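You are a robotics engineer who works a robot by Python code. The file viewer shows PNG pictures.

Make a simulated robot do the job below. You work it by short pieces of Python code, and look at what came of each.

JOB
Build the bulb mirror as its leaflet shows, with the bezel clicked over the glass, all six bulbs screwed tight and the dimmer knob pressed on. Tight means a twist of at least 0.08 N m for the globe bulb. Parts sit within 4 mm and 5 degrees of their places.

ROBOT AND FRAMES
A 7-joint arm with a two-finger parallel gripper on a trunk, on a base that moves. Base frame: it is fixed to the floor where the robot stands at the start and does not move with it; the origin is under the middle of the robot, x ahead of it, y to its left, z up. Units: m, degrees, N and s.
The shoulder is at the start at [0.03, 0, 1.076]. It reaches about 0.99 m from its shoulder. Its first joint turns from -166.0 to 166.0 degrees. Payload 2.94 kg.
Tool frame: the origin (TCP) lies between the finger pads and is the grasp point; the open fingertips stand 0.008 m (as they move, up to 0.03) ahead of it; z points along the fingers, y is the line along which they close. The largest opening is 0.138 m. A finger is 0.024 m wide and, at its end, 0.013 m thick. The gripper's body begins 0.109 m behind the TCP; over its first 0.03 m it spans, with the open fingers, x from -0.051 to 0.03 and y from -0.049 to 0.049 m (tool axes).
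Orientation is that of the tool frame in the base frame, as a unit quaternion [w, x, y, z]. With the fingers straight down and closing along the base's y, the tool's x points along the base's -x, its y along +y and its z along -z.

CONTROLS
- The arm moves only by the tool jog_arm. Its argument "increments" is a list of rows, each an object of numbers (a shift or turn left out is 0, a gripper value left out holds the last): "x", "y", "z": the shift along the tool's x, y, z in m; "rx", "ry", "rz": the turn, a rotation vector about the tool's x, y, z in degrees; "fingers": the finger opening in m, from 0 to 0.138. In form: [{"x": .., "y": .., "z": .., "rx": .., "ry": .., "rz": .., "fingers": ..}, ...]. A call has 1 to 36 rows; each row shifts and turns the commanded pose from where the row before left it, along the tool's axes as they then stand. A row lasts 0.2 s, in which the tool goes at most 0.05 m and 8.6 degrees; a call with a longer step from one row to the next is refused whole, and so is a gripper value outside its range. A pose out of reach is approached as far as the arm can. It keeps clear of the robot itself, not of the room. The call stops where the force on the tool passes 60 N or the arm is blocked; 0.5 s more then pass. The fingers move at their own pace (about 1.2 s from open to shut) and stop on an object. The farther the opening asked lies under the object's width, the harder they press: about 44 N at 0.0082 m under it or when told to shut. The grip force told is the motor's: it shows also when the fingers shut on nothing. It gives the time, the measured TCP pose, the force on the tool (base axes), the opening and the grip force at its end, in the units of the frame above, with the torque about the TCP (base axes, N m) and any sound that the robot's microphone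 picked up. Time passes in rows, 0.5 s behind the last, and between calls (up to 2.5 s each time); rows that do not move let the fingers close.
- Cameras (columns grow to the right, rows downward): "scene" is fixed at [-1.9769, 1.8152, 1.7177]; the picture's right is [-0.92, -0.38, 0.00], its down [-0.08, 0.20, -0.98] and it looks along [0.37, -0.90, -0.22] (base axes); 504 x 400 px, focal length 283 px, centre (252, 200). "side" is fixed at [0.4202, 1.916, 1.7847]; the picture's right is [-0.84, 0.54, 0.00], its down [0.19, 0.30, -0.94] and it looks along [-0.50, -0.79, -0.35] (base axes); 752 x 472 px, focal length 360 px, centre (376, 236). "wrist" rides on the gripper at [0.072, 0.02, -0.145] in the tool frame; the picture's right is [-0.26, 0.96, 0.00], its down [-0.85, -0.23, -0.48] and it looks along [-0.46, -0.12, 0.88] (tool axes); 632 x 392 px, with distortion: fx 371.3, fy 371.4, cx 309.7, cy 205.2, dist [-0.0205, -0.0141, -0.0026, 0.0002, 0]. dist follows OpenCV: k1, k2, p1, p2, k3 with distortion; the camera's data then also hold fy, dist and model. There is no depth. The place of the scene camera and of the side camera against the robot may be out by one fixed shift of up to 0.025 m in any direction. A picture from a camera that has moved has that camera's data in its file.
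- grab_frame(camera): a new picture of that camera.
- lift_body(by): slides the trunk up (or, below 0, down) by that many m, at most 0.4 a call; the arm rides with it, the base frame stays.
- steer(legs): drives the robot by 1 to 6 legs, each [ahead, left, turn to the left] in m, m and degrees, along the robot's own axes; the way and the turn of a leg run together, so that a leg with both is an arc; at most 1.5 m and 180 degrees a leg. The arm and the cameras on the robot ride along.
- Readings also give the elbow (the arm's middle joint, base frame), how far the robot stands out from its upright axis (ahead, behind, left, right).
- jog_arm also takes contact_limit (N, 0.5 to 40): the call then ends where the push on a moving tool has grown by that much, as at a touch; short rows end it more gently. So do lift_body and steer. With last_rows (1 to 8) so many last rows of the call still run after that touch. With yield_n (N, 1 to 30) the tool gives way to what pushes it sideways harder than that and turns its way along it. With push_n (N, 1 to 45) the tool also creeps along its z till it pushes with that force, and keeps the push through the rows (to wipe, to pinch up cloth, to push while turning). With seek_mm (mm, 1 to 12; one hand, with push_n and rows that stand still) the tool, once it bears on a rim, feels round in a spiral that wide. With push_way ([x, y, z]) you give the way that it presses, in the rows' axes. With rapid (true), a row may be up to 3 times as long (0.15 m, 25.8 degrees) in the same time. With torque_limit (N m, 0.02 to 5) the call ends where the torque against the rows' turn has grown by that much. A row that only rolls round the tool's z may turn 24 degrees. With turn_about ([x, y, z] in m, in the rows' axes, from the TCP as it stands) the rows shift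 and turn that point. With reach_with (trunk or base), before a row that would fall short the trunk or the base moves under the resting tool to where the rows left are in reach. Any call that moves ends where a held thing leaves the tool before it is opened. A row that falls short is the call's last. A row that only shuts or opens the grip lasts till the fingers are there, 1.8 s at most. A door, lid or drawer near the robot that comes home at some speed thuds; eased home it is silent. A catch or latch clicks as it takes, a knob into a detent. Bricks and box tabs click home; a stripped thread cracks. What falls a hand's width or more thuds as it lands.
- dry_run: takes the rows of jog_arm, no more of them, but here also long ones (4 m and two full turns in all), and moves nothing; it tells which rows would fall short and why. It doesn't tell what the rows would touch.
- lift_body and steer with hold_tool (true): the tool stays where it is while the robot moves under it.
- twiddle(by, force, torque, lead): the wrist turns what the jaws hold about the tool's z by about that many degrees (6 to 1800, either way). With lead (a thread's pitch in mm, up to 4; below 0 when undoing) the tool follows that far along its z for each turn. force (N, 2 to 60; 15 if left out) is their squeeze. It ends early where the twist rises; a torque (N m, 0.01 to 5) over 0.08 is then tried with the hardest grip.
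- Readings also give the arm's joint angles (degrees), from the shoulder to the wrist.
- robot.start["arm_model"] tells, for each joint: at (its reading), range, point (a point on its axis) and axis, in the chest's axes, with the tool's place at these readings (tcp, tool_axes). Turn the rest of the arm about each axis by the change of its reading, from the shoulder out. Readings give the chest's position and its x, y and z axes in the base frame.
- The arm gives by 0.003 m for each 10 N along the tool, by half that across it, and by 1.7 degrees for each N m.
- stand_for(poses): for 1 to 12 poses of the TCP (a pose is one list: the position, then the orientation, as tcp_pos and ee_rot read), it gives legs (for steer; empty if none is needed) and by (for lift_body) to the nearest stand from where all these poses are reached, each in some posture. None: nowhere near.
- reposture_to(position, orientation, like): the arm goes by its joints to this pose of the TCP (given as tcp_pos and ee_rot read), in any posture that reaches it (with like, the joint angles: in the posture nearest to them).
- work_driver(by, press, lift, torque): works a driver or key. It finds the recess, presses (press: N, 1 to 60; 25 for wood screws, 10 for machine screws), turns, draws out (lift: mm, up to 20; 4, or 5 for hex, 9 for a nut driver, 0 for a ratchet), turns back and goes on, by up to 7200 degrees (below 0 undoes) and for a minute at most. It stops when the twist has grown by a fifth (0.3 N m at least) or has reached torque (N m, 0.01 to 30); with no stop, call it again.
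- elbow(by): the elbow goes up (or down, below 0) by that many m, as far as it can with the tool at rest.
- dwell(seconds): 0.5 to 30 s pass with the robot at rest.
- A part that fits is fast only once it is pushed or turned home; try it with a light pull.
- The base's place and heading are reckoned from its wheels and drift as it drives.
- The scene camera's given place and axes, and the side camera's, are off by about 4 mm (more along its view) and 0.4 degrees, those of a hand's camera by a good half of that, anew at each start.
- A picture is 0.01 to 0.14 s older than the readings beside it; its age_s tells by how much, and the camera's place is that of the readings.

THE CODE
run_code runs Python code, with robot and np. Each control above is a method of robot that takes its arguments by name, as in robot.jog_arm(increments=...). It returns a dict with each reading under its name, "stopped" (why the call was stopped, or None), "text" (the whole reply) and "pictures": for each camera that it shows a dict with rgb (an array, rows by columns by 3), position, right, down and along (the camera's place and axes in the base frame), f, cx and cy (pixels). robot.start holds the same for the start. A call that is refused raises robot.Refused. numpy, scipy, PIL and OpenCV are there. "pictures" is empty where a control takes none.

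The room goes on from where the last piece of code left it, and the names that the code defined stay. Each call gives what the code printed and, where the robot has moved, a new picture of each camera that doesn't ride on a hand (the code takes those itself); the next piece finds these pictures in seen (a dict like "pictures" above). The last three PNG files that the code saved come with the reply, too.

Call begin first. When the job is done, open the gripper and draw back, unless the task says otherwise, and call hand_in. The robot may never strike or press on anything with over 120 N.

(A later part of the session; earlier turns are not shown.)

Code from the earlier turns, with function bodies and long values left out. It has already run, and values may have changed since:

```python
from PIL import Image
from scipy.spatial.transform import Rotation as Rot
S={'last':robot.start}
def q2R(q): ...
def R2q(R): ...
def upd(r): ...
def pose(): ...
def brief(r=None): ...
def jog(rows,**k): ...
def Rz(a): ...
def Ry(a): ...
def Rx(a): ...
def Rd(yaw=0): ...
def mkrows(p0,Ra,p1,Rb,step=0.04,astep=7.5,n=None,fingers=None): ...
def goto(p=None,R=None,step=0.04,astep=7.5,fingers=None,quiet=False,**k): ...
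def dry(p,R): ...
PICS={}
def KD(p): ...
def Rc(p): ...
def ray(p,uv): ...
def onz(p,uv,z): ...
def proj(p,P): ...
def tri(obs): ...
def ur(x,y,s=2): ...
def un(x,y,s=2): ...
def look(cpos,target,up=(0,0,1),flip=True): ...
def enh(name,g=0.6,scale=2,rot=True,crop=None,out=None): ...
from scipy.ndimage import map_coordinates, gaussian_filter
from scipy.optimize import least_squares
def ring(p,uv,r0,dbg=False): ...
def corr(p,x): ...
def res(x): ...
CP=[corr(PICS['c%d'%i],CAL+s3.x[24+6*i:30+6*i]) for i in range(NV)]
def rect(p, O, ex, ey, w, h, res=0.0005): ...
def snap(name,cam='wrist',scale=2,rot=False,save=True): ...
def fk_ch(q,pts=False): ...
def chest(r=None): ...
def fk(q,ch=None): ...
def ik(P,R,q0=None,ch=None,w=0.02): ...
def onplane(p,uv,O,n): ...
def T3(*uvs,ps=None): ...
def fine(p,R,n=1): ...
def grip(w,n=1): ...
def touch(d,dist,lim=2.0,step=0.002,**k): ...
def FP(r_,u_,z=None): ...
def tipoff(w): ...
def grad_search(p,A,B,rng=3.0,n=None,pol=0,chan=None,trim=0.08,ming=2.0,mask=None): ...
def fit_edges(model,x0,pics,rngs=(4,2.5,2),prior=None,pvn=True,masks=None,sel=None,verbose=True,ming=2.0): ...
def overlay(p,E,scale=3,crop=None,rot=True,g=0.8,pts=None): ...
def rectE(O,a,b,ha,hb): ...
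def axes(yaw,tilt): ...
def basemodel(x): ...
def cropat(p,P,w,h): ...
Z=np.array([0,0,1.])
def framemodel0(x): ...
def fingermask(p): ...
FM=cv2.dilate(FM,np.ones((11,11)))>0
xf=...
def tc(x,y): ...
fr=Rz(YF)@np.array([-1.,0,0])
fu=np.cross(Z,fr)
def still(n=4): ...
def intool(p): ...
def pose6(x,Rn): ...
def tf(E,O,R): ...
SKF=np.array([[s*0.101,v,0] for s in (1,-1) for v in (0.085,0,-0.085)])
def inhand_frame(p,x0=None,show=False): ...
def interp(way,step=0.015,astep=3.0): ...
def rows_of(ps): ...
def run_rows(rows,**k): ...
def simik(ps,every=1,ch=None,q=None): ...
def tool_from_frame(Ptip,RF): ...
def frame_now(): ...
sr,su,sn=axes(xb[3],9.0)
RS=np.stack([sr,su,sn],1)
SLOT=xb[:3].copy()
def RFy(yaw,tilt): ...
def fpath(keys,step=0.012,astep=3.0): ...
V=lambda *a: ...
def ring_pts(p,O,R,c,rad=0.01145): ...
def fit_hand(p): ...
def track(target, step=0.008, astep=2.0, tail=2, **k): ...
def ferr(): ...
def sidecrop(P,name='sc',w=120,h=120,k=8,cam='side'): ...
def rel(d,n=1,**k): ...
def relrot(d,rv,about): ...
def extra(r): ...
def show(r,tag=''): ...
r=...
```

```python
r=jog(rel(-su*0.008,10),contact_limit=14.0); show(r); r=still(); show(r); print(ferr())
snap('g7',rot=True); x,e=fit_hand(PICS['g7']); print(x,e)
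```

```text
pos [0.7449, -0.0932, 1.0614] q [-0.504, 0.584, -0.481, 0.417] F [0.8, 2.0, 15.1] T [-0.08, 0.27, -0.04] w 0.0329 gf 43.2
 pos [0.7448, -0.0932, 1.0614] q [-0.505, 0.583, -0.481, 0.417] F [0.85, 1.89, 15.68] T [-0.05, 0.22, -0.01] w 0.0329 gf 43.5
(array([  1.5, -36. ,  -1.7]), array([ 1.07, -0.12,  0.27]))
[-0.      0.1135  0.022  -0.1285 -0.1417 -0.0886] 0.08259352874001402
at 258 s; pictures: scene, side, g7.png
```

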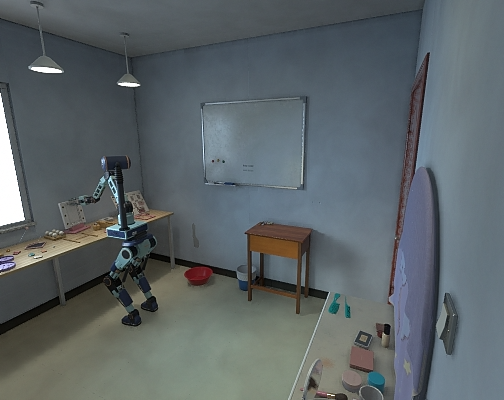

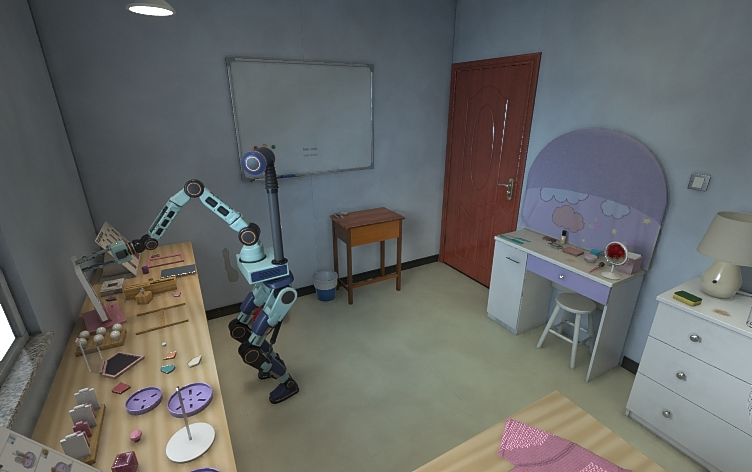

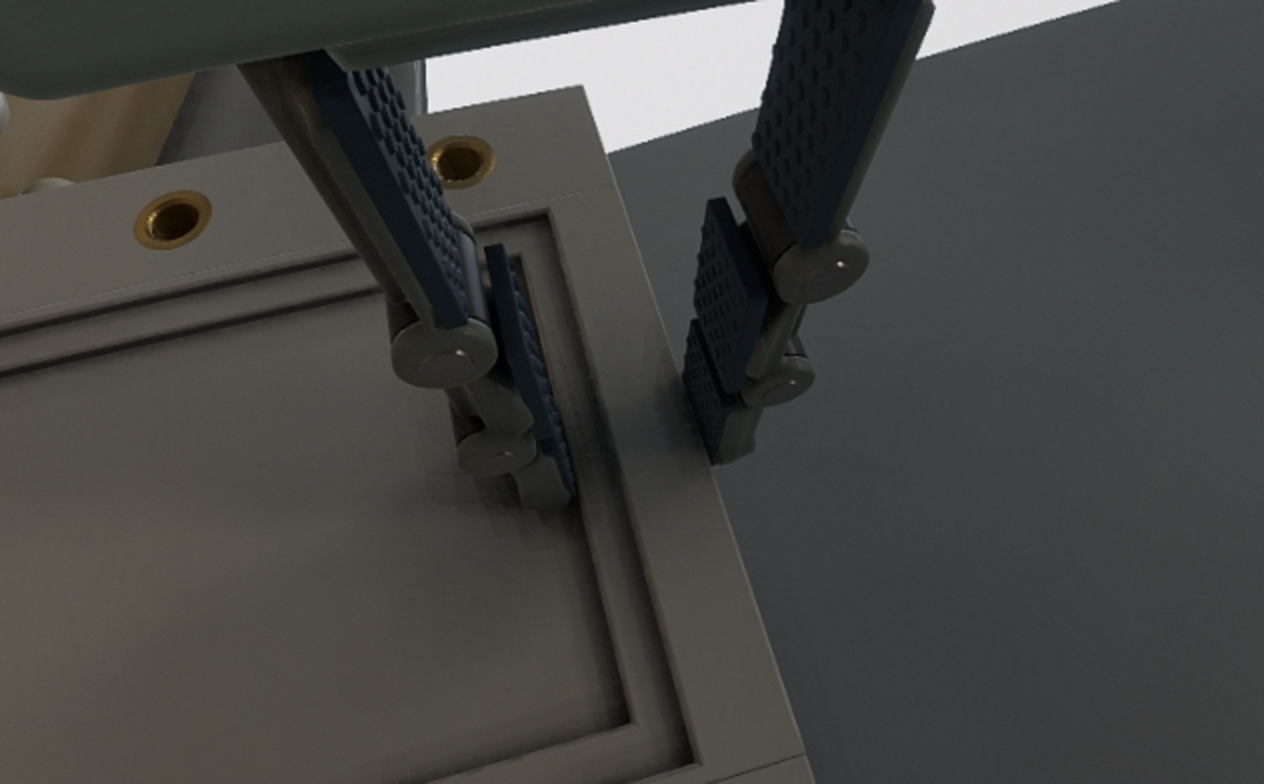

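```python
for i in range(8):
    r=jog(rel(su*0.002,2)+[{}]*3)
    if r['mean force'][2]<2.0: break
show(r,i)
r=jog([{'fingers':0.04},{},{'fingers':0.052},{}]); show(r)
r=jog([{'z':-0.005}]*4+[{'z':-0.02}]*5); show(r)
r=jog([{'fingers':0.138},{}]); 
FCs=SLOT+su*0.13+sn*0.010
P,R=look(FCs+sn*0.40+su*0.06,FCs-su*0.02,up=(0,0,1),flip=False); print(P,R); dry(P,R); print(ik(P,R))
```

```text
5 pos [0.7475, -0.0922, 1.0615] q [-0.502, 0.585, -0.483, 0.415] F [0.93, 0.94, 0.63] T [-0.16, -0.11, 0.04] w 0.0329 gf 43.4
 pos [0.7474, -0.0924, 1.061] q [-0.501, 0.585, -0.486, 0.412] F [-0.03, -0.02, -0.15] T [0.0, 0.03, 0.01] w 0.0522 gf 0.0
 pos [0.6303, -0.115, 1.0801] q [-0.502, 0.585, -0.487, 0.411] F [-0.3, -1.1, -0.7] T [0.01, -0.02, 0.03] w 0.0522 gf 0.1
[ 0.5247 -0.1369  1.0147] [[-0.1867  0.1502  0.9709]
 [ 0.2327 -0.9534  0.1923]
 [ 0.9545  0.2618  0.143 ]]
every row is in reach
(array([  -7.4289,   49.578 ,  -36.5971,  140.8168,  -23.1899, -113.907 , -172.    ]), np.float64(0.009376446539603903), np.float64(0.007061539091649977))
at 271 s; pictures: scene, side
```

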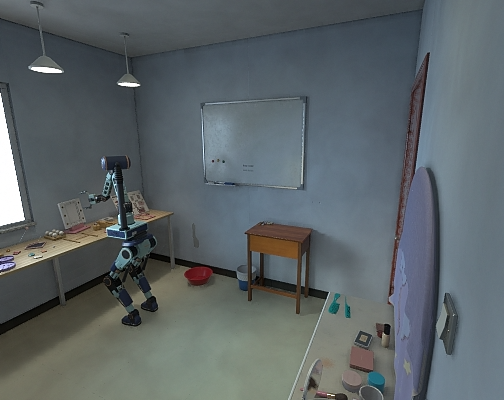

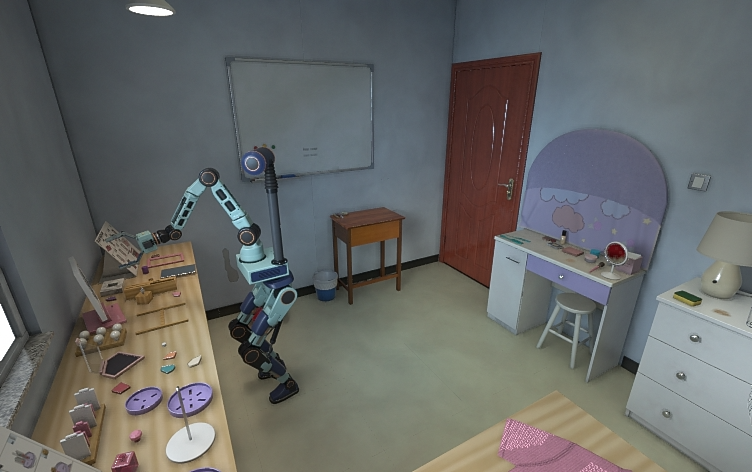

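```python
P,R=look([0.40,-0.16,1.13],FCs-su*0.03,up=(0,0,1)); print(P)
goto(P,R)
r=upd(robot.steer(legs=[[-0.005,-0.16,0]])); show(r); print(r['robot x, y, heading'])
for i,c in enumerate([[0.36,-0.17,1.10],[0.42,-0.33,1.08],[0.40,0.0,1.08]]):
    P,R=look(c,FCs-su*0.02,up=(0,0,1)); r=goto(P,R,quiet=True); print(r['joint angles'],np.round(pose()[0]-P,4)); snap('f%d'%i,save=False); enh('f%d'%i,0.8)
```

```text
[ 0.535  -0.1321  1.0438]
t 273.8 pos [0.5363, -0.1319, 1.0431] q [0.263, -0.218, 0.94, -0.014] F [-0.4, 0.6, 1.1] T [0.01, -0.01, 0.0] w 0.1378 gf 0.0 stop None
    joint angles: [81.4, 33.2, 85.9, 112.5, -42.7, 39.1, -3.2]
    joints allow a turn about the tool's z of: [220.0, -190.0]
    stops so far: 1
 pos [0.5314, -0.2874, 1.0429] q [0.263, -0.218, 0.94, -0.015] F [-0.1, 0.7, -0.4] T [-0.03, 0.02, -0.01] w 0.1378 gf 0.1
[-0.027, -0.2064, 0.3]
[76.6, 13.0, 89.2, 126.9, -40.0, 18.0, 16.3] [-0.002  -0.0003  0.0007]
[81.2, 54.4, 90.5, 113.8, -48.9, 36.1, -26.6] [ 0.0016 -0.0017  0.0015]
[11.7, 24.0, 50.4, 110.6, -70.8, 49.0, 80.3] [-0.0009  0.0019 -0.0022]
at 280 s; pictures: scene, side, f0.png, f1.png, f2.png
```

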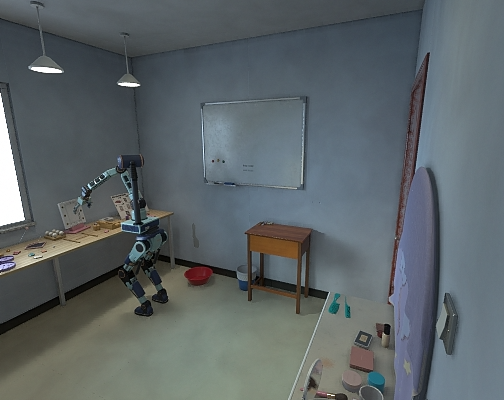

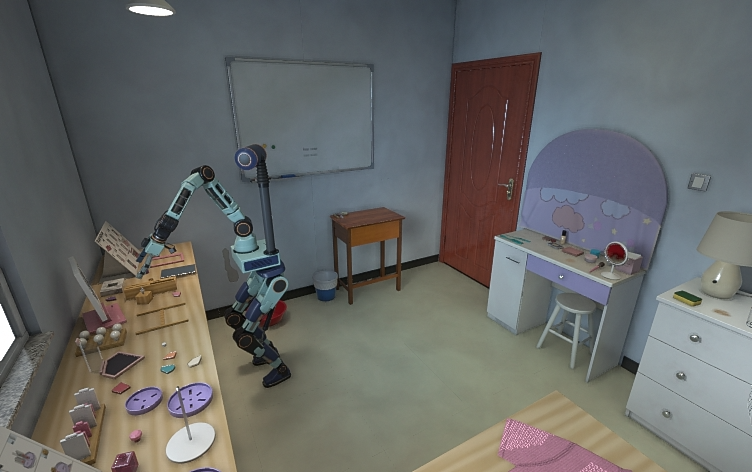

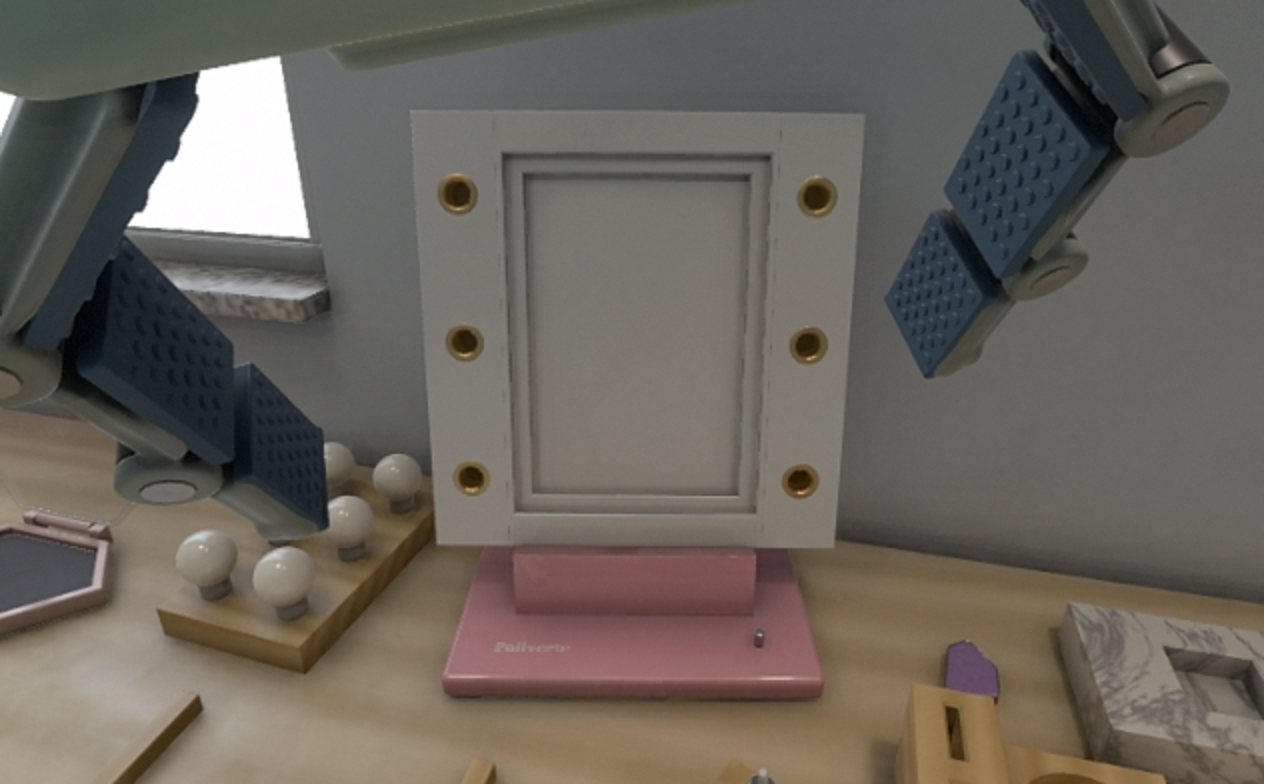

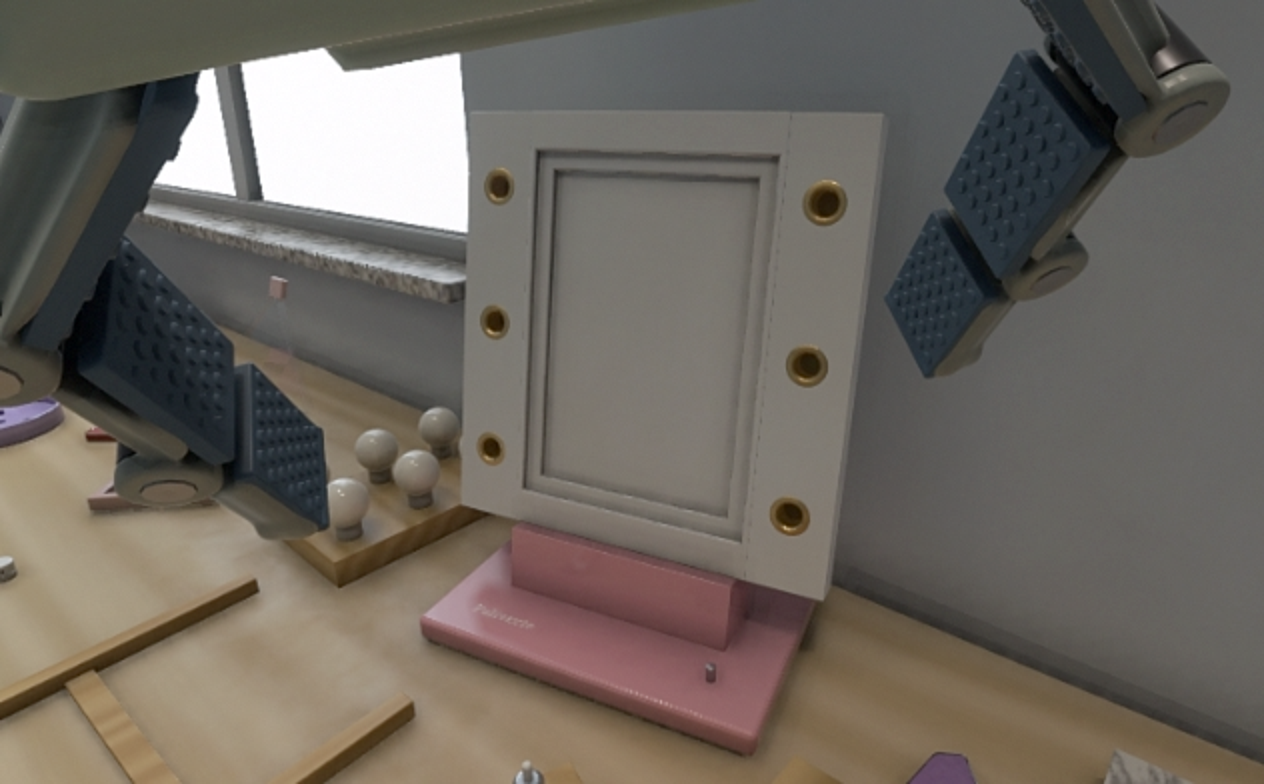

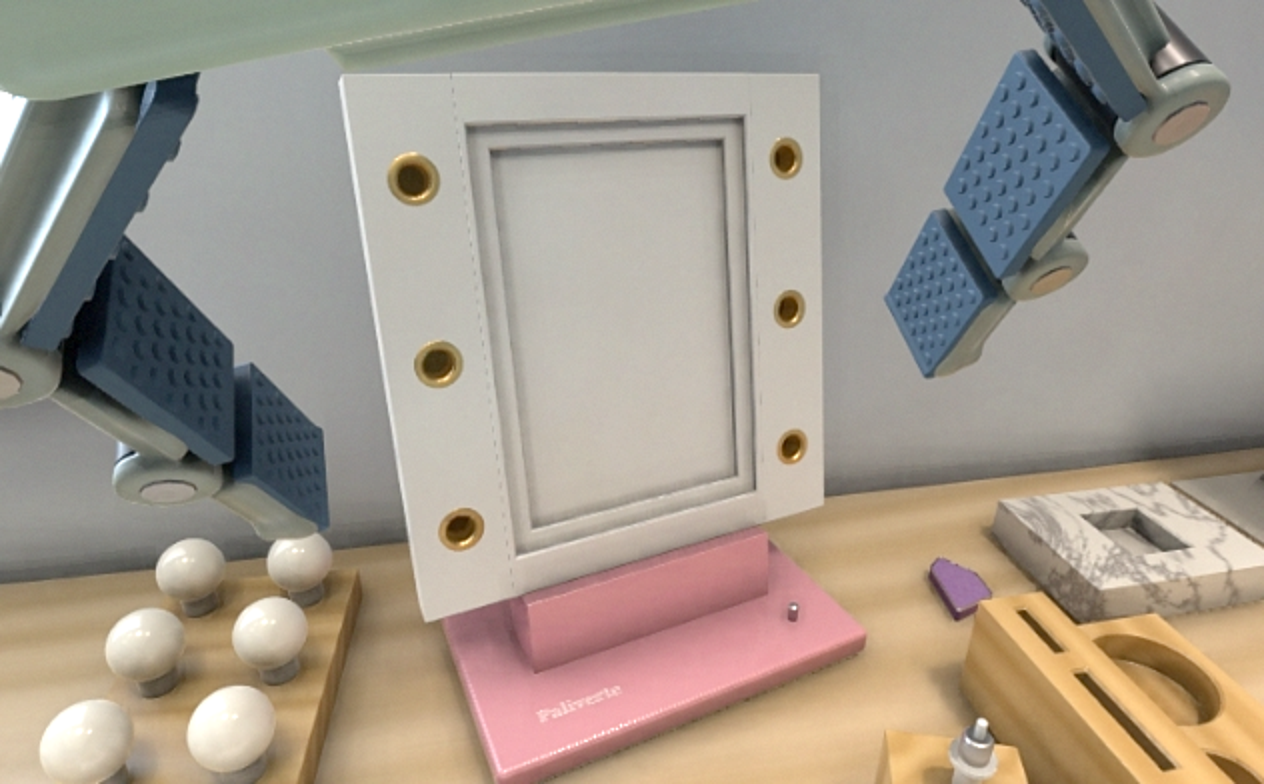

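```python
def locframe(p,O,R,idx=range(6),rough=None,ret=False):
    ob={}
    for j in idx:
        Pw=O+R@SKF[j]; d=(Pw-p['position'])@p['along']; uv=proj(p,Pw)[0]
        if rough is not None: uv=uv+rough
        if not(12<uv[0]<620 and 12<uv[1]<380): continue
        o=ring(p,uv,0.0115*371/d)
        if o and o[2]<0.04: ob[j]=o[0]
    js=list(ob)
    def f(x):
        Oo,Rr=O+x[:3],Rot.from_rotvec(x[3:]).as_matrix()@R
        return np.r_[(proj(p,Oo+SKF[js]@Rr.T)-np.array([ob[j] for j in js])).ravel(),x[:3]*2,x[3:]*2]
    s=least_squares(f,np.zeros(6),x_scale=1e-3); x=s.x
    if ret: return ob
    return O+x[:3],Rot.from_rotvec(x[3:]).as_matrix()@R,len(js),np.abs(s.fun[:-6]).max()
def desc(R):
    r,u,n=R.T; return np.round([np.degrees(np.arctan2(r[0],-r[1])),np.degrees(np.arcsin(n[2])),np.degrees(np.arcsin(r[2]))],2)
for k,u in [('f0',(817,196)),('f1',(825,202)),('f2',(786,158))]:
    p=PICS[k]; rough=np.array(ur(*u))-proj(p,FCs+RS@SKF[0])[0]; print(rough)
    O,R,n,e=locframe(p,FCs,RS,rough=rough); O,R,n,e=locframe(p,O,R); print(k,O,desc(R),n,e)
FO,FR=O,R
print(FCs)
goto([0.42,-0.25,1.05],Rd(0),quiet=True)
for i,(c,u) in enumerate([([0.33,-0.46,1.12],(1,0,0)),([0.27,-0.38,1.05],(1,-0.3,0)),([0.40,-0.38,1.08],(0.5,-1,0))]):
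    P,R=look(c,[0.385,-0.46,0.77],up=u); r=goto(P,R,quiet=True); print(r['joint angles'],np.round(pose()[0]-P,4)); snap('h%d'%i,rot=True)
```

```text
[ 2.7925 -0.222 ]
f0 [ 0.7561 -0.0882  0.9455] [11.29 10.08 -0.03] 6 0.14262081115901992
[5.0325 1.2494]
f1 [ 0.754  -0.0846  0.9467] [10.81 10.03  0.31] 6 0.15960078146315482
[ 3.2843 -0.1771]
f2 [ 0.7533 -0.0877  0.9467] [10.96 10.09 -0.06] 6 0.15786007582869388
[ 0.7524 -0.0909  0.9466]
[69.8, 39.7, 57.1, 96.6, -37.4, 84.5, -16.5] [-0.0025  0.0006  0.0019]
[74.6, 27.3, 56.4, 122.0, -41.0, 53.0, 10.1] [ 0.0024 -0.0003 -0.0013]
[60.9, 41.3, 44.8, 92.9, -23.0, 76.4, 39.8] [-0.0004  0.0011 -0.0004]
at 287 s; pictures: scene, side, h0.png, h1.png, h2.png
```

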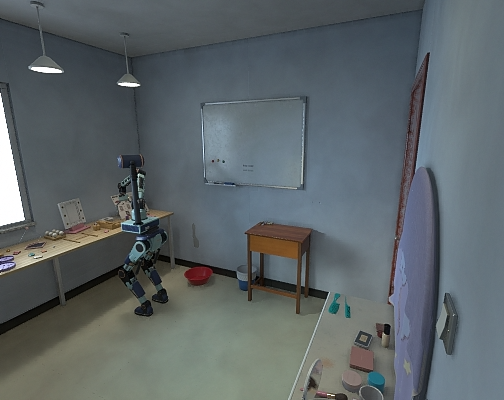

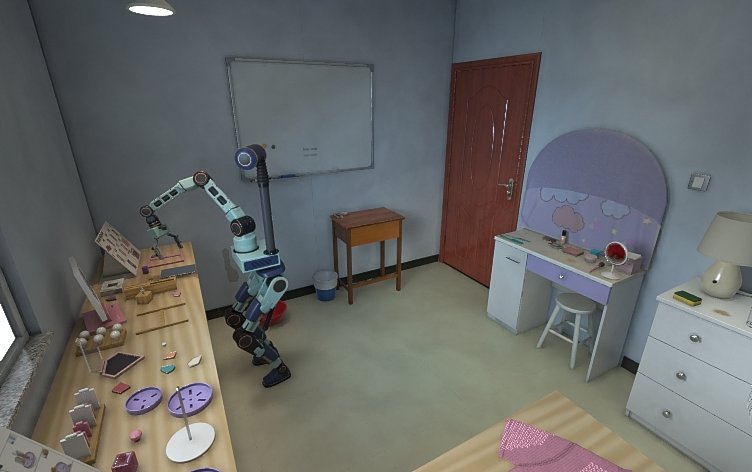

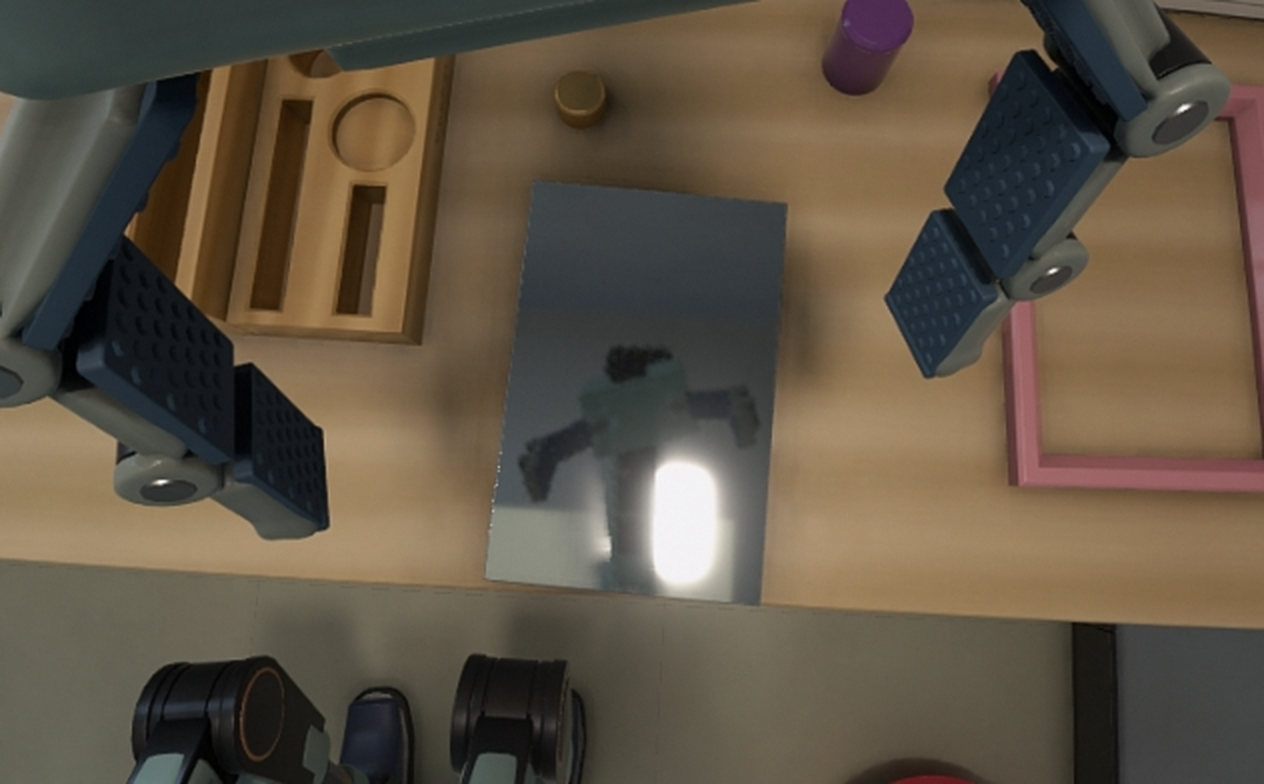

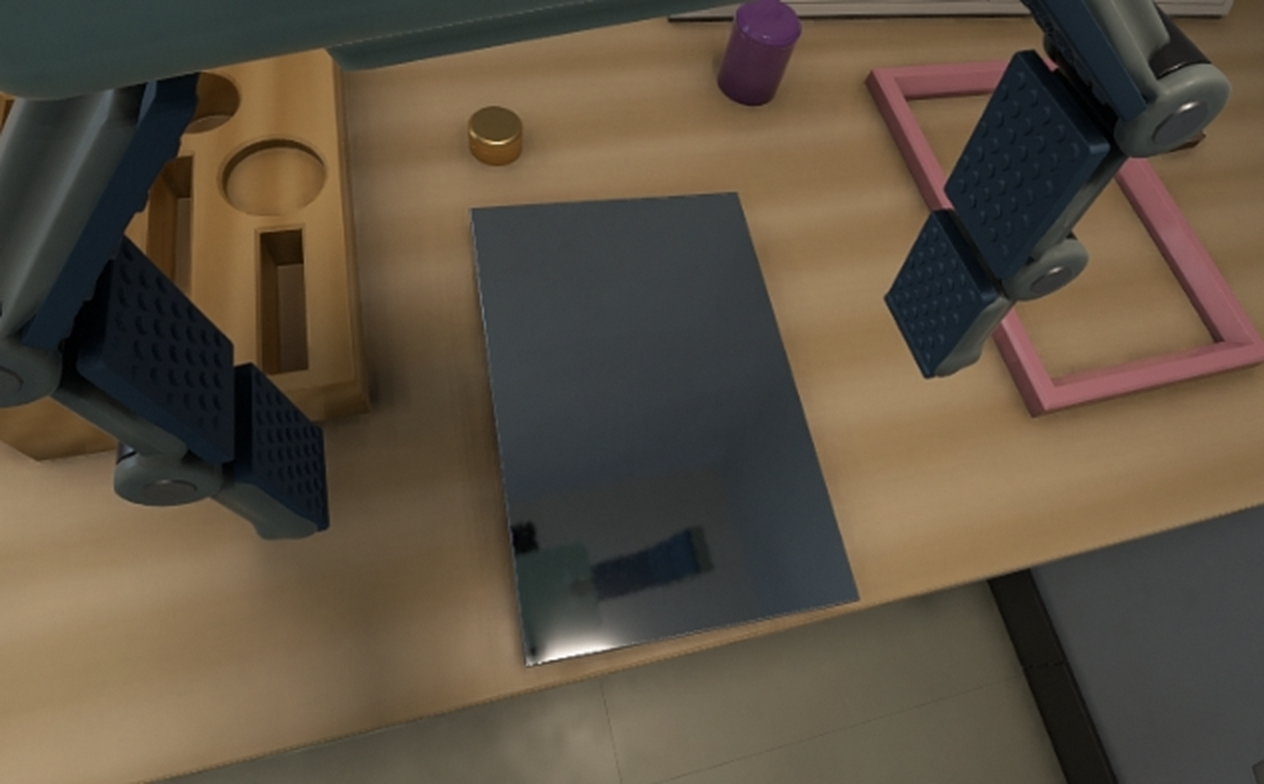

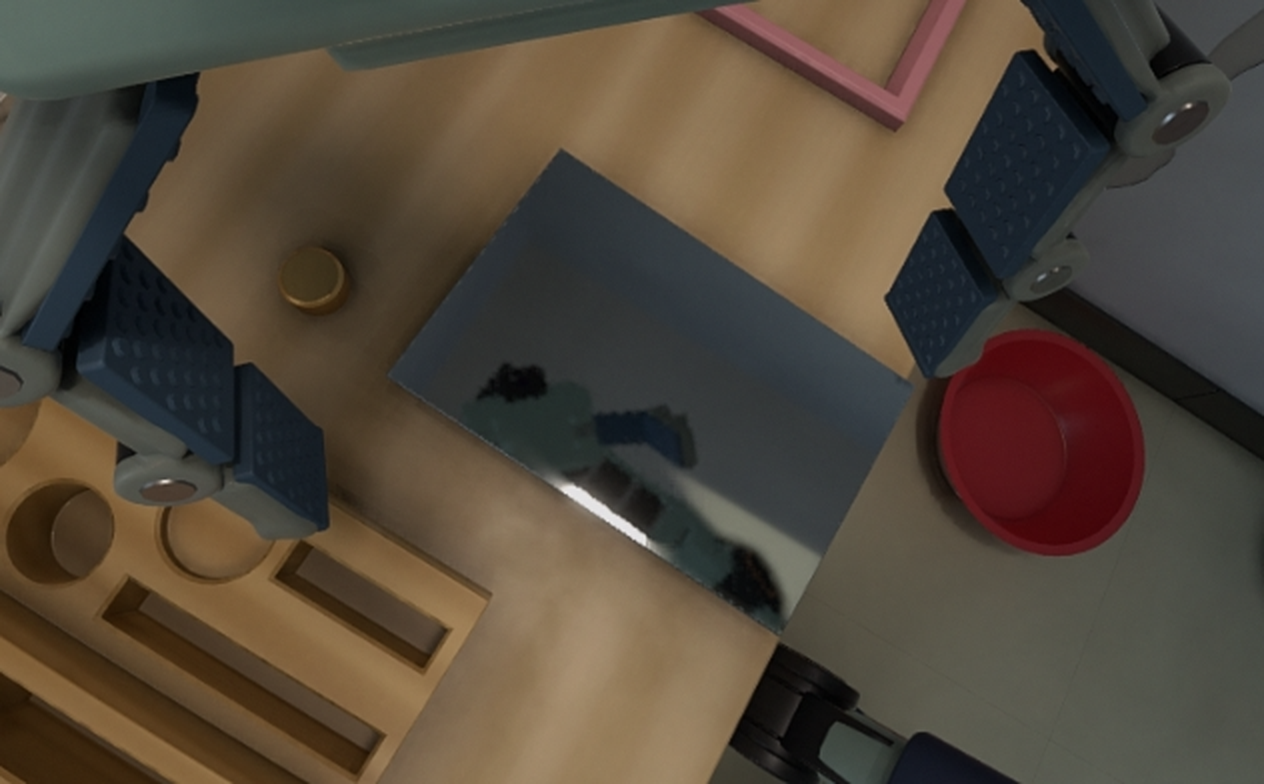

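```python
h0,h1,h2=[PICS['h%d'%i] for i in range(3)]
cs=[onz(h0,ur(*u),0.7735) for u in [(534,181),(787,204),(759,604),(485,579)]]; print(cs)
gc=np.mean(cs,0); d=cs[0]+cs[1]-cs[2]-cs[3]; gy=np.degrees(np.arctan2(d[1],d[0]))
def gmodel(x): return rectE(x[:3],Rz(x[3])@V(0,-1,0),Rz(x[3])@V(1,0,0),x[4],x[5])
xg,_=fit_edges(gmodel,[*gc,gy,0.062,0.095],[h0,h1,h2],rngs=(4,2.5,2),prior=[.004,.004,.003,1,.002,.002],masks=[FM]*3); print(xg)
print('organiser',onz(h0,ur(421,344),0.76),onz(h0,ur(452,60),0.76),onz(h0,ur(404,333),0.79))
GC=xg[:3].copy(); GY=xg[3]; gu=Rz(GY)@V(1,0,0)
print(np.round(fk(S['last']['joint angles'])[2],2))
# option: camera on the robot's side at the pick, below the tool at the frame
Rg=Rd(GY); Pg=GC+gu*0.06+Z*0.012
Rf=RFy(11,6)@np.array([[0,-1,0],[-1,0,0],[0,0,-1.]]); print(Rf)
way=[(Pg,Rg),(Pg+[0,0,0.15],Rg),(V(0.55,-0.25,1.03),RFy(5,45)@np.array([[0,-1,0],[-1,0,0],[0,0,-1.]])),(V(0.68,-0.10,1.01),Rf),(V(0.75,-0.088,1.005),Rf)]
simik(interp([pose()]+way,0.04,6),3,q=None)
```

```text
[array([ 0.4768, -0.4067,  0.7735]), array([ 0.4658, -0.5324,  0.7735]), array([ 0.2741, -0.5152,  0.7735]), array([ 0.2846, -0.3894,  0.7735])]
n 273 median px 0.14 inl 0.9
[ 0.3758 -0.4603  0.7796 -5.4016  0.0624  0.0952]
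organiser [ 0.3965 -0.3506  0.76  ] [ 0.5504 -0.3589  0.76  ] [ 0.3961 -0.3515  0.79  ]
[[ 0.   -0.21  0.94]
 [ 0.   -0.21  1.08]
 [ 0.04 -0.27  1.16]
 [ 0.15 -0.42  1.33]
 [ 0.26 -0.45  1.3 ]
 [ 0.47 -0.47  1.18]
 [ 0.45 -0.45  1.11]]
[[-0.1026 -0.1908  0.9762]
 [-0.0199  0.9816  0.1898]
 [-0.9945  0.     -0.1045]]
0 [ 0.392 -0.416  0.922] [ 61.  41.  45.  93. -23.  76.  40.] 0.0 0.0 elbow [ 0.15 -0.42  1.33]
3 [ 0.408 -0.435  0.873] [ 62.  45.  46.  97. -32.  66.  28.] 0.0 0.0 elbow [ 0.16 -0.43  1.32]
6 [ 0.425 -0.454  0.824] [ 63.  49.  46. 100. -42.  55.  18.] 0.0 0.0 elbow [ 0.16 -0.45  1.3 ]
9 [ 0.435 -0.466  0.829] [ 66.  48.  48. 101. -45.  52.   8.] 0.0 0.0 elbow [ 0.14 -0.46  1.3 ]
12 [ 0.435 -0.466  0.942] [ 71.  39.  57.  97. -36.  64.   2.] 0.0 0.0 elbow [ 0.11 -0.43  1.34]
15 [ 0.478 -0.385  0.975] [ 77.  30.  67. 110. -33.  44.   6.] 0.0 0.0 elbow [ 0.08 -0.39  1.38]
18 [ 0.521 -0.304  1.008] [ 79.  22.  73. 120. -33.  22.  12.] 0.0 0.0 elbow [ 0.07 -0.34  1.41]
21 [ 0.569 -0.229  1.027] [ 49.  12.  45. 127. -23.  -6.  11.] 0.0 0.0 elbow [ 0.09 -0.27  1.42]
24 [ 0.624 -0.164  1.019] [ 26.  23.  30. 128.  -2. -34. -10.] 0.0 0.0 elbow [ 0.16 -0.27  1.4 ]
27 [ 0.68 -0.1   1.01] [ 17.  41.  29. 120.  -3. -59. -17.] 0.0 0.0 elbow [ 0.26 -0.27  1.33]
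29 [ 0.75  -0.088  1.005] [ 14.  47.  28. 105.  -3. -52. -19.] 0.0 0.0 elbow [ 0.29 -0.26  1.3 ]
at 287 s; pictures: none, as the robot has not moved
```

```python
goto(Pg+[0,0,0.13],Rg,quiet=True,fingers=0.036)
r=upd(robot.elbow(by=0.1)); print(r['joint angles'],r['elbow'])
gl=Rz(GY)@V(0,1,0)
T=GC+gu*0.055; T[2]=0.822
goto(T+[0,0,0.015],Rg,quiet=True); fine(T,Rg)
r=touch([0,0,-1],0.022,1.5,0.0006); show(r); print(fk(r['joint angles'])[0]); zg=r['tcp_pos'][2]
goto(T+[0,0,0.01],Rg,quiet=True)
T2=GC+gu*0.115-gl*0.04; T2[2]=0.83
goto(T2,Rg,quiet=True); T2[2]=0.803; goto(T2,Rg,quiet=True)
r=touch([0,0,-1],0.02,1.5,0.0006); show(r); print(fk(r['joint angles'])[0]); zt=r['tcp_pos'][2]
goto(T2+[0,0,0.06],Rg,quiet=True)
print(zg-zt)
```

```text
[49.7, 30.7, 24.4, 98.2, -15.4, 54.5, -13.1] [0.151, -0.3573, 1.3729]
 pos [0.431, -0.4652, 0.8086] q [0.0, 0.048, 0.999, 0.0] F [-1.1, -0.7, 0.8] T [0.0, -0.01, -0.02] w 0.0356 gf 0.0
   >> stopped in row 26: the force on the tool changed by as much as was asked; the commanded pose now lies on the row's line, as far along as the tool got
[ 0.4306 -0.4658  0.8096]
 pos [0.4868, -0.5134, 0.7892] q [0.001, 0.047, 0.999, 0.001] F [-0.5, 0.5, 0.4] T [0.0, 0.01, 0.02] w 0.0356 gf 0.0
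   >> stopped in row 28: the force on the tool changed by as much as was asked; the commanded pose now lies on the row's line, as far along as the tool got
[ 0.4851 -0.5133  0.79  ]
0.019399999999999973
at 306 s; pictures: scene, side
```

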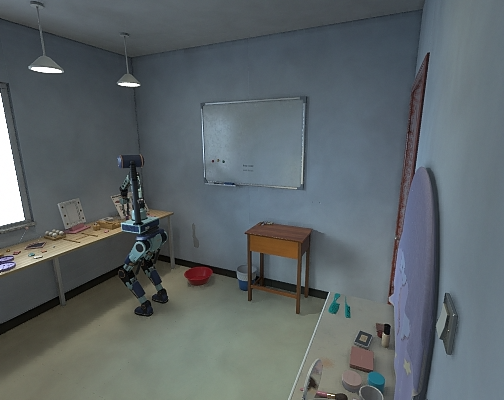

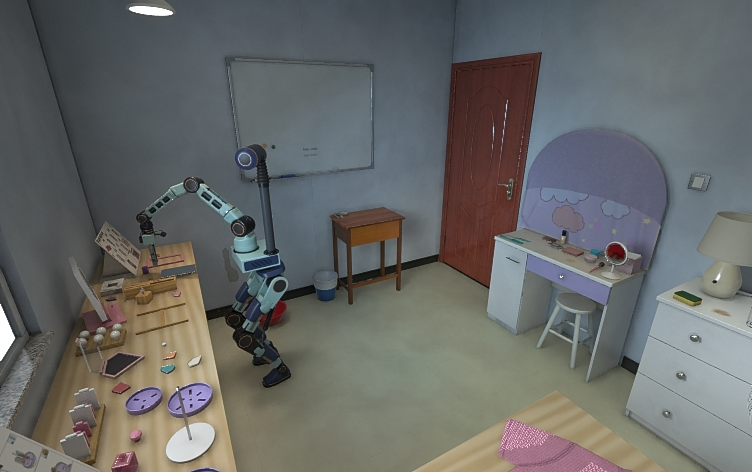

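```python
Pg=GC+gu*0.06; Pg[2]=0.7888
goto(Pg+[0,0,0.06],Rg,quiet=True,fingers=0.138); grip(0.138)
goto(Pg+[0,0,0.02],Rg,quiet=True); fine(Pg+[0,0,0.015],Rg); 
p=snap('h3',save=False)
Image.fromarray(overlay(p,gmodel(xg),2)).save('h3.png')
p0,_=pose(); r=jog(mkrows(p0,pose()[1],Pg,Rg,n=8),contact_limit=3); show(r); print(Pg,fk(r['joint angles'])[0])
snap('h4',rot=True)
```

```text
pos [0.4354, -0.4666, 0.7896] q [-0.002, 0.048, 0.999, 0.0] F [-0.6, -0.2, -0.2] T [-0.01, 0.0, 0.01] w 0.1379 gf 0.0
[ 0.4355 -0.4659  0.7888] [ 0.4342 -0.4665  0.789 ]
at 311 s; pictures: scene, side, h3.png, h4.png
```

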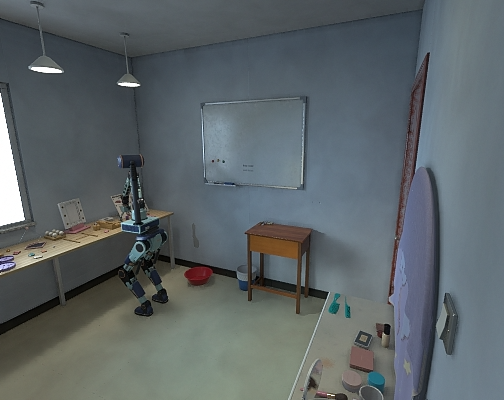

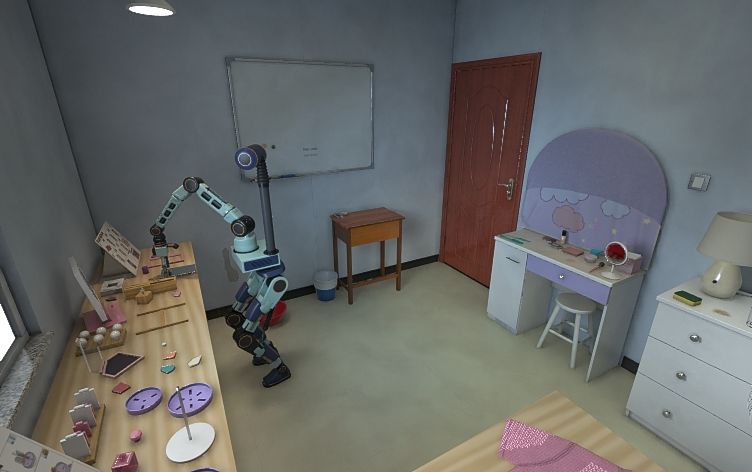

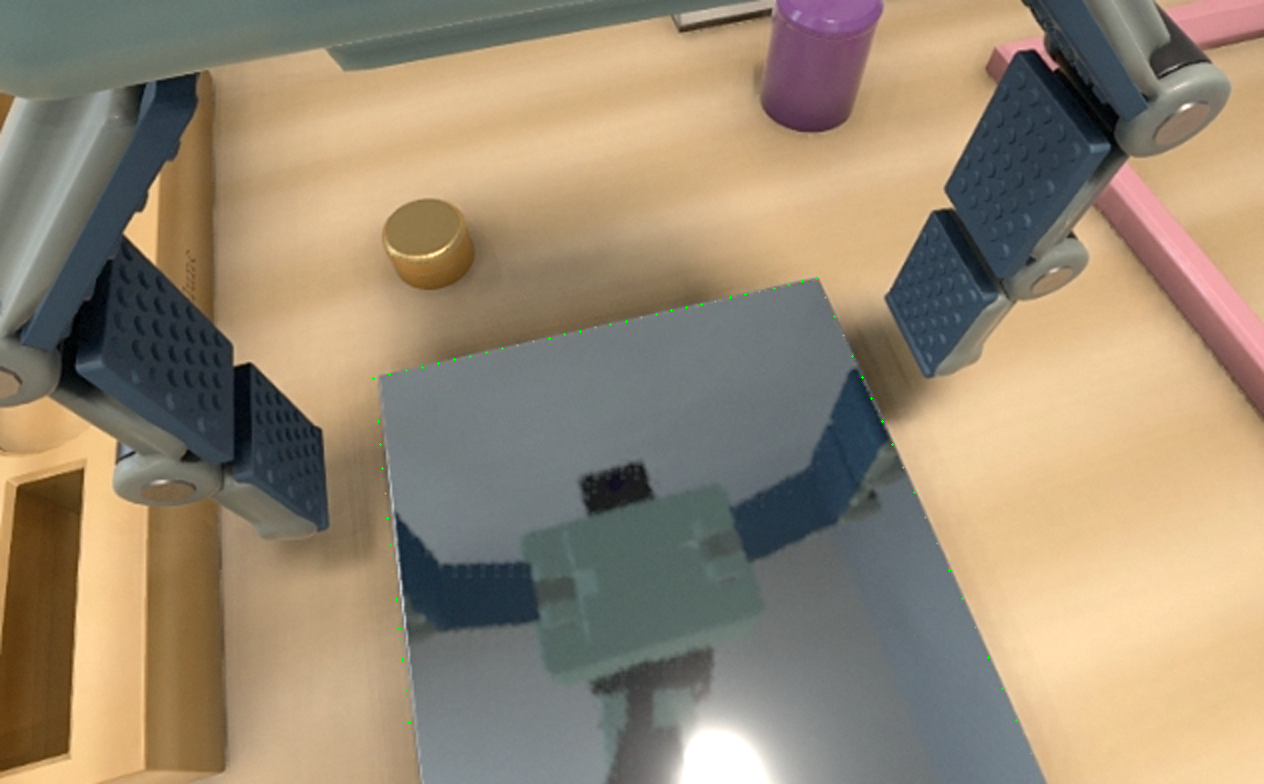

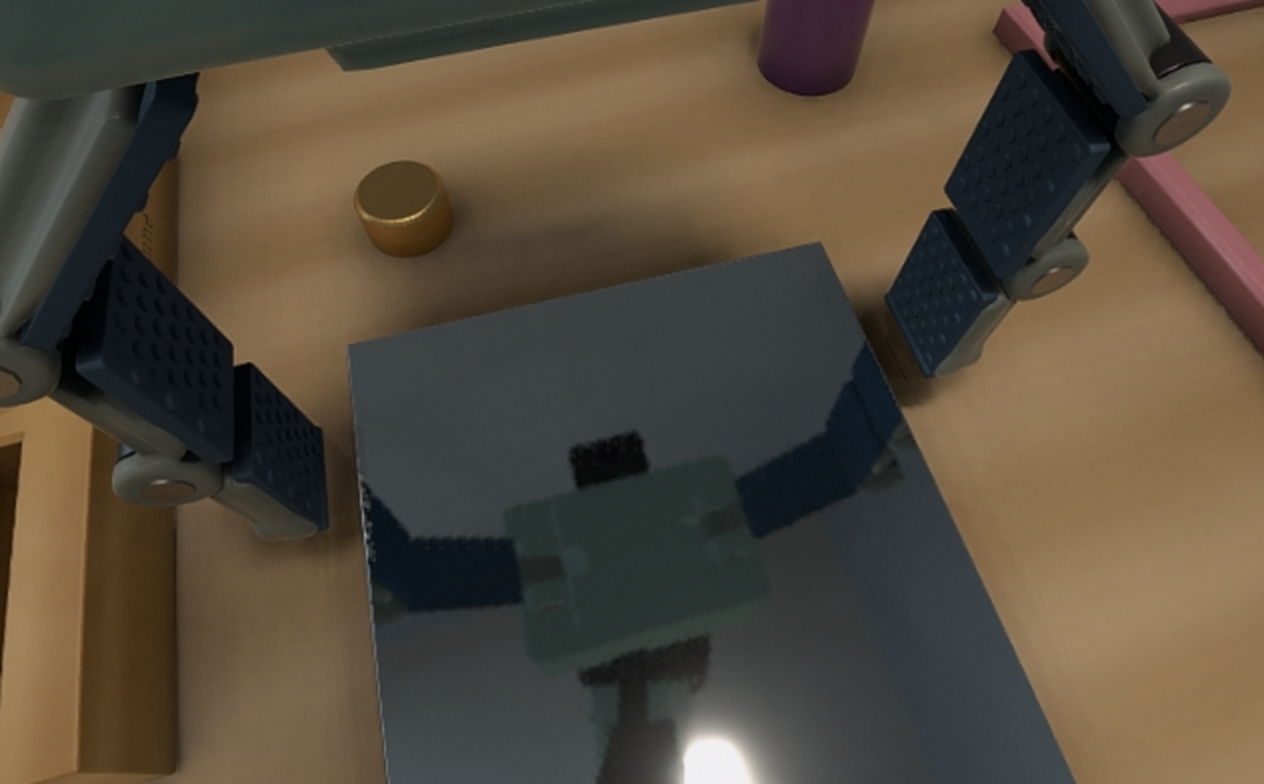

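```python
r=jog([{'z':0.0004},{'fingers':0.129},{}]); show(r); snap('h5',save=False)
r=jog([{'fingers':0.1185},{},{},{}]); show(r); snap('h6',save=False); GP=pose()
r=jog([{'z':-0.0015}]*4+[{}]*4); show(r); snap('h7',rot=True)
```

```text
pos [0.4352, -0.4664, 0.7886] q [-0.002, 0.048, 0.999, -0.001] F [0.0, -0.01, -0.24] T [0.04, -0.01, 0.01] w 0.1287 gf 0.3
 pos [0.4353, -0.4663, 0.789] q [-0.002, 0.048, 0.999, 0.0] F [-0.05, 0.0, 0.47] T [0.0, 0.01, -0.03] w 0.1261 gf 34.0
 pos [0.4356, -0.4665, 0.7944] q [0.0, 0.049, 0.999, 0.0] F [0.12, 0.06, -1.75] T [0.02, -0.11, 0.02] w 0.1261 gf 33.8
at 315 s; pictures: scene, side, h7.png
```

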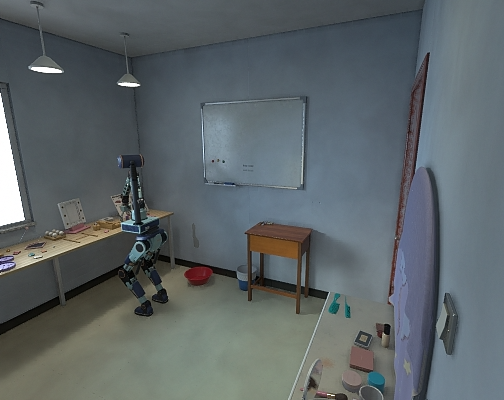

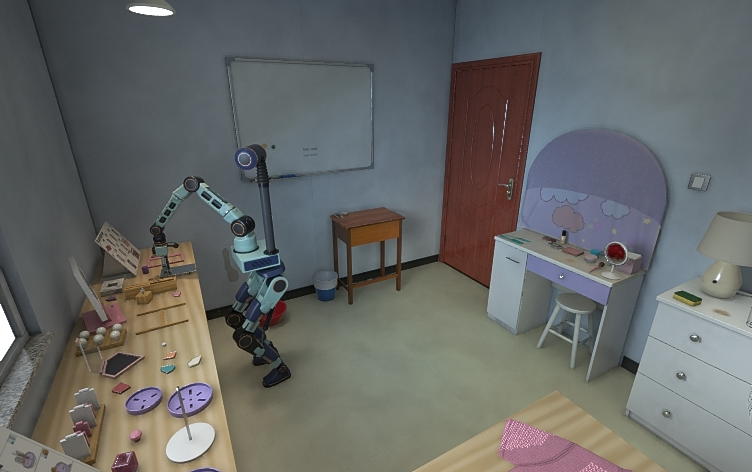

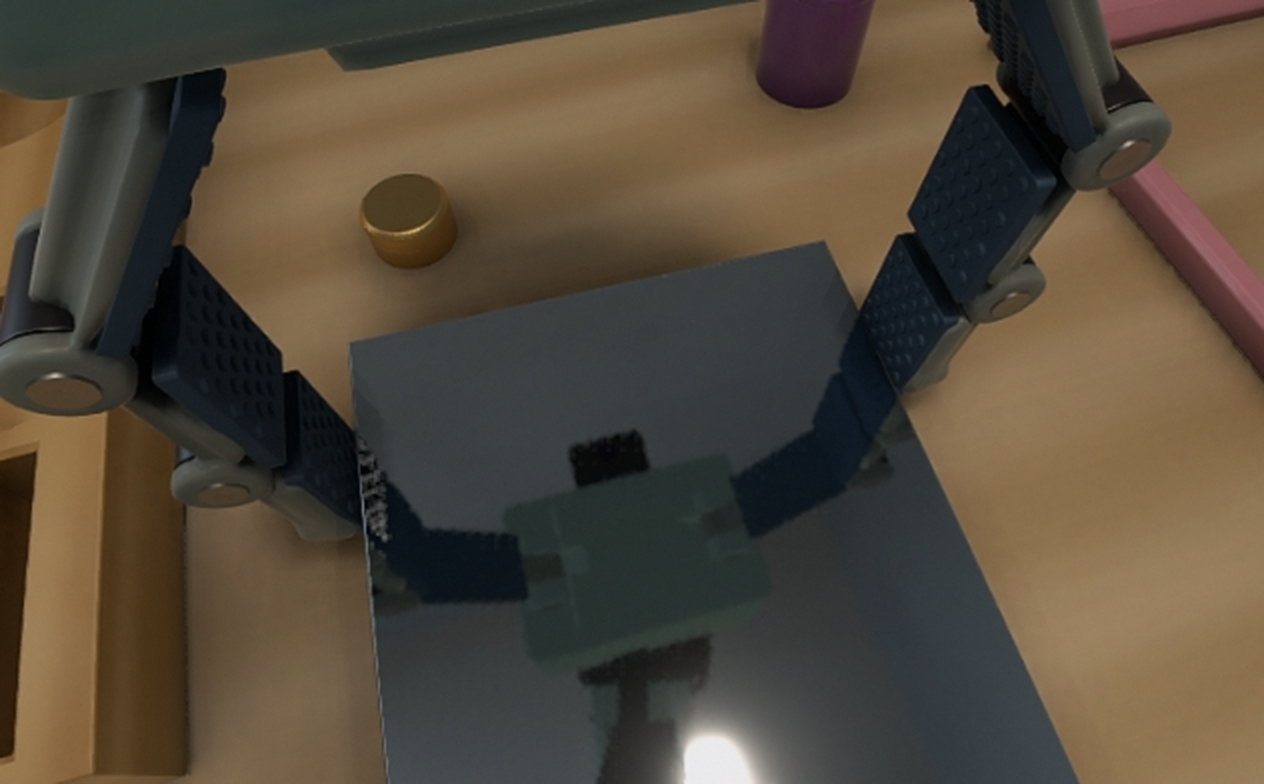

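```python
import matplotlib
fc0=xf[:3]
def prof(p,O,ex,ey,w=0.26,h=0.04,res=0.0001):
    im=rect(p,O,ex,ey,w,h,res).astype(float).mean((0,2)); xs=(np.arange(len(im))-len(im)/2)*res; return xs,im
def edges_in(xs,im,lo,hi):
    g=np.gradient(gaussian_filter(im,2)); m=(xs>lo)&(xs<hi); i=np.where(m)[0]
    return round(xs[i[np.argmin(g[i])]]*1000,2),round(xs[i[np.argmax(g[i])]]*1000,2),round(g[i].min(),1),round(g[i].max(),1)
for i in [0,3,4,6,12,13,14,15]:
    p=CP[i]; c=p['position']-fc0
    out=[]
    for ax,ay,a,b in [(fr,fu,0.0755,0.0642),(fu,fr,0.1085,0.0973)]:
        for s in (1,-1):
            xs,im=prof(p,fc0,ax*s,ay); e1_=edges_in(xs,im,a-0.003,a+0.003)
            xs,im=prof(p,fc0-Z*0.004,ax*s,ay); e2_=edges_in(xs,im,b-0.003,b+0.003)
            out.append((e1_[1],e1_[3],e2_[1],e2_[3]))
    print(i,np.round([c@fr,c@fu],2),[tuple(float(v) for v in o) for o in out])
RN_G=np.array([[0,-1,0],[-1,0,0],[0,0,-1.]]).T
def gh(x):
    O,R=pose6(x,RN_G); hw=x[6]
    return tf([(V(-hw,0.096,0),V(hw,0.096,0)),(V(-hw,0.096,0),V(-hw,0.078,0)),(V(hw,0.096,0),V(hw,0.078,0)),(V(-hw,0.04,0),V(-hw,-0.01,0)),(V(hw,0.04,0),V(hw,-0.01,0))],O,R)
for k in ['h5','h6','h7']:
    x,_=fit_edges(gh,[0.06,0,0.0108,0,0,0,0.063],[intool(PICS[k])],rngs=(5,3,2),prior=[.003,.003,.003,.3,.3,1,.0001],pvn=False); print(k,x)
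```

```text
Traceback (most recent call last):
  File "code51", line 2, in <module>
    import matplotlib
ModuleNotFoundError: No module named 'matplotlib'
at 315 s; pictures: none, as the robot has not moved
```

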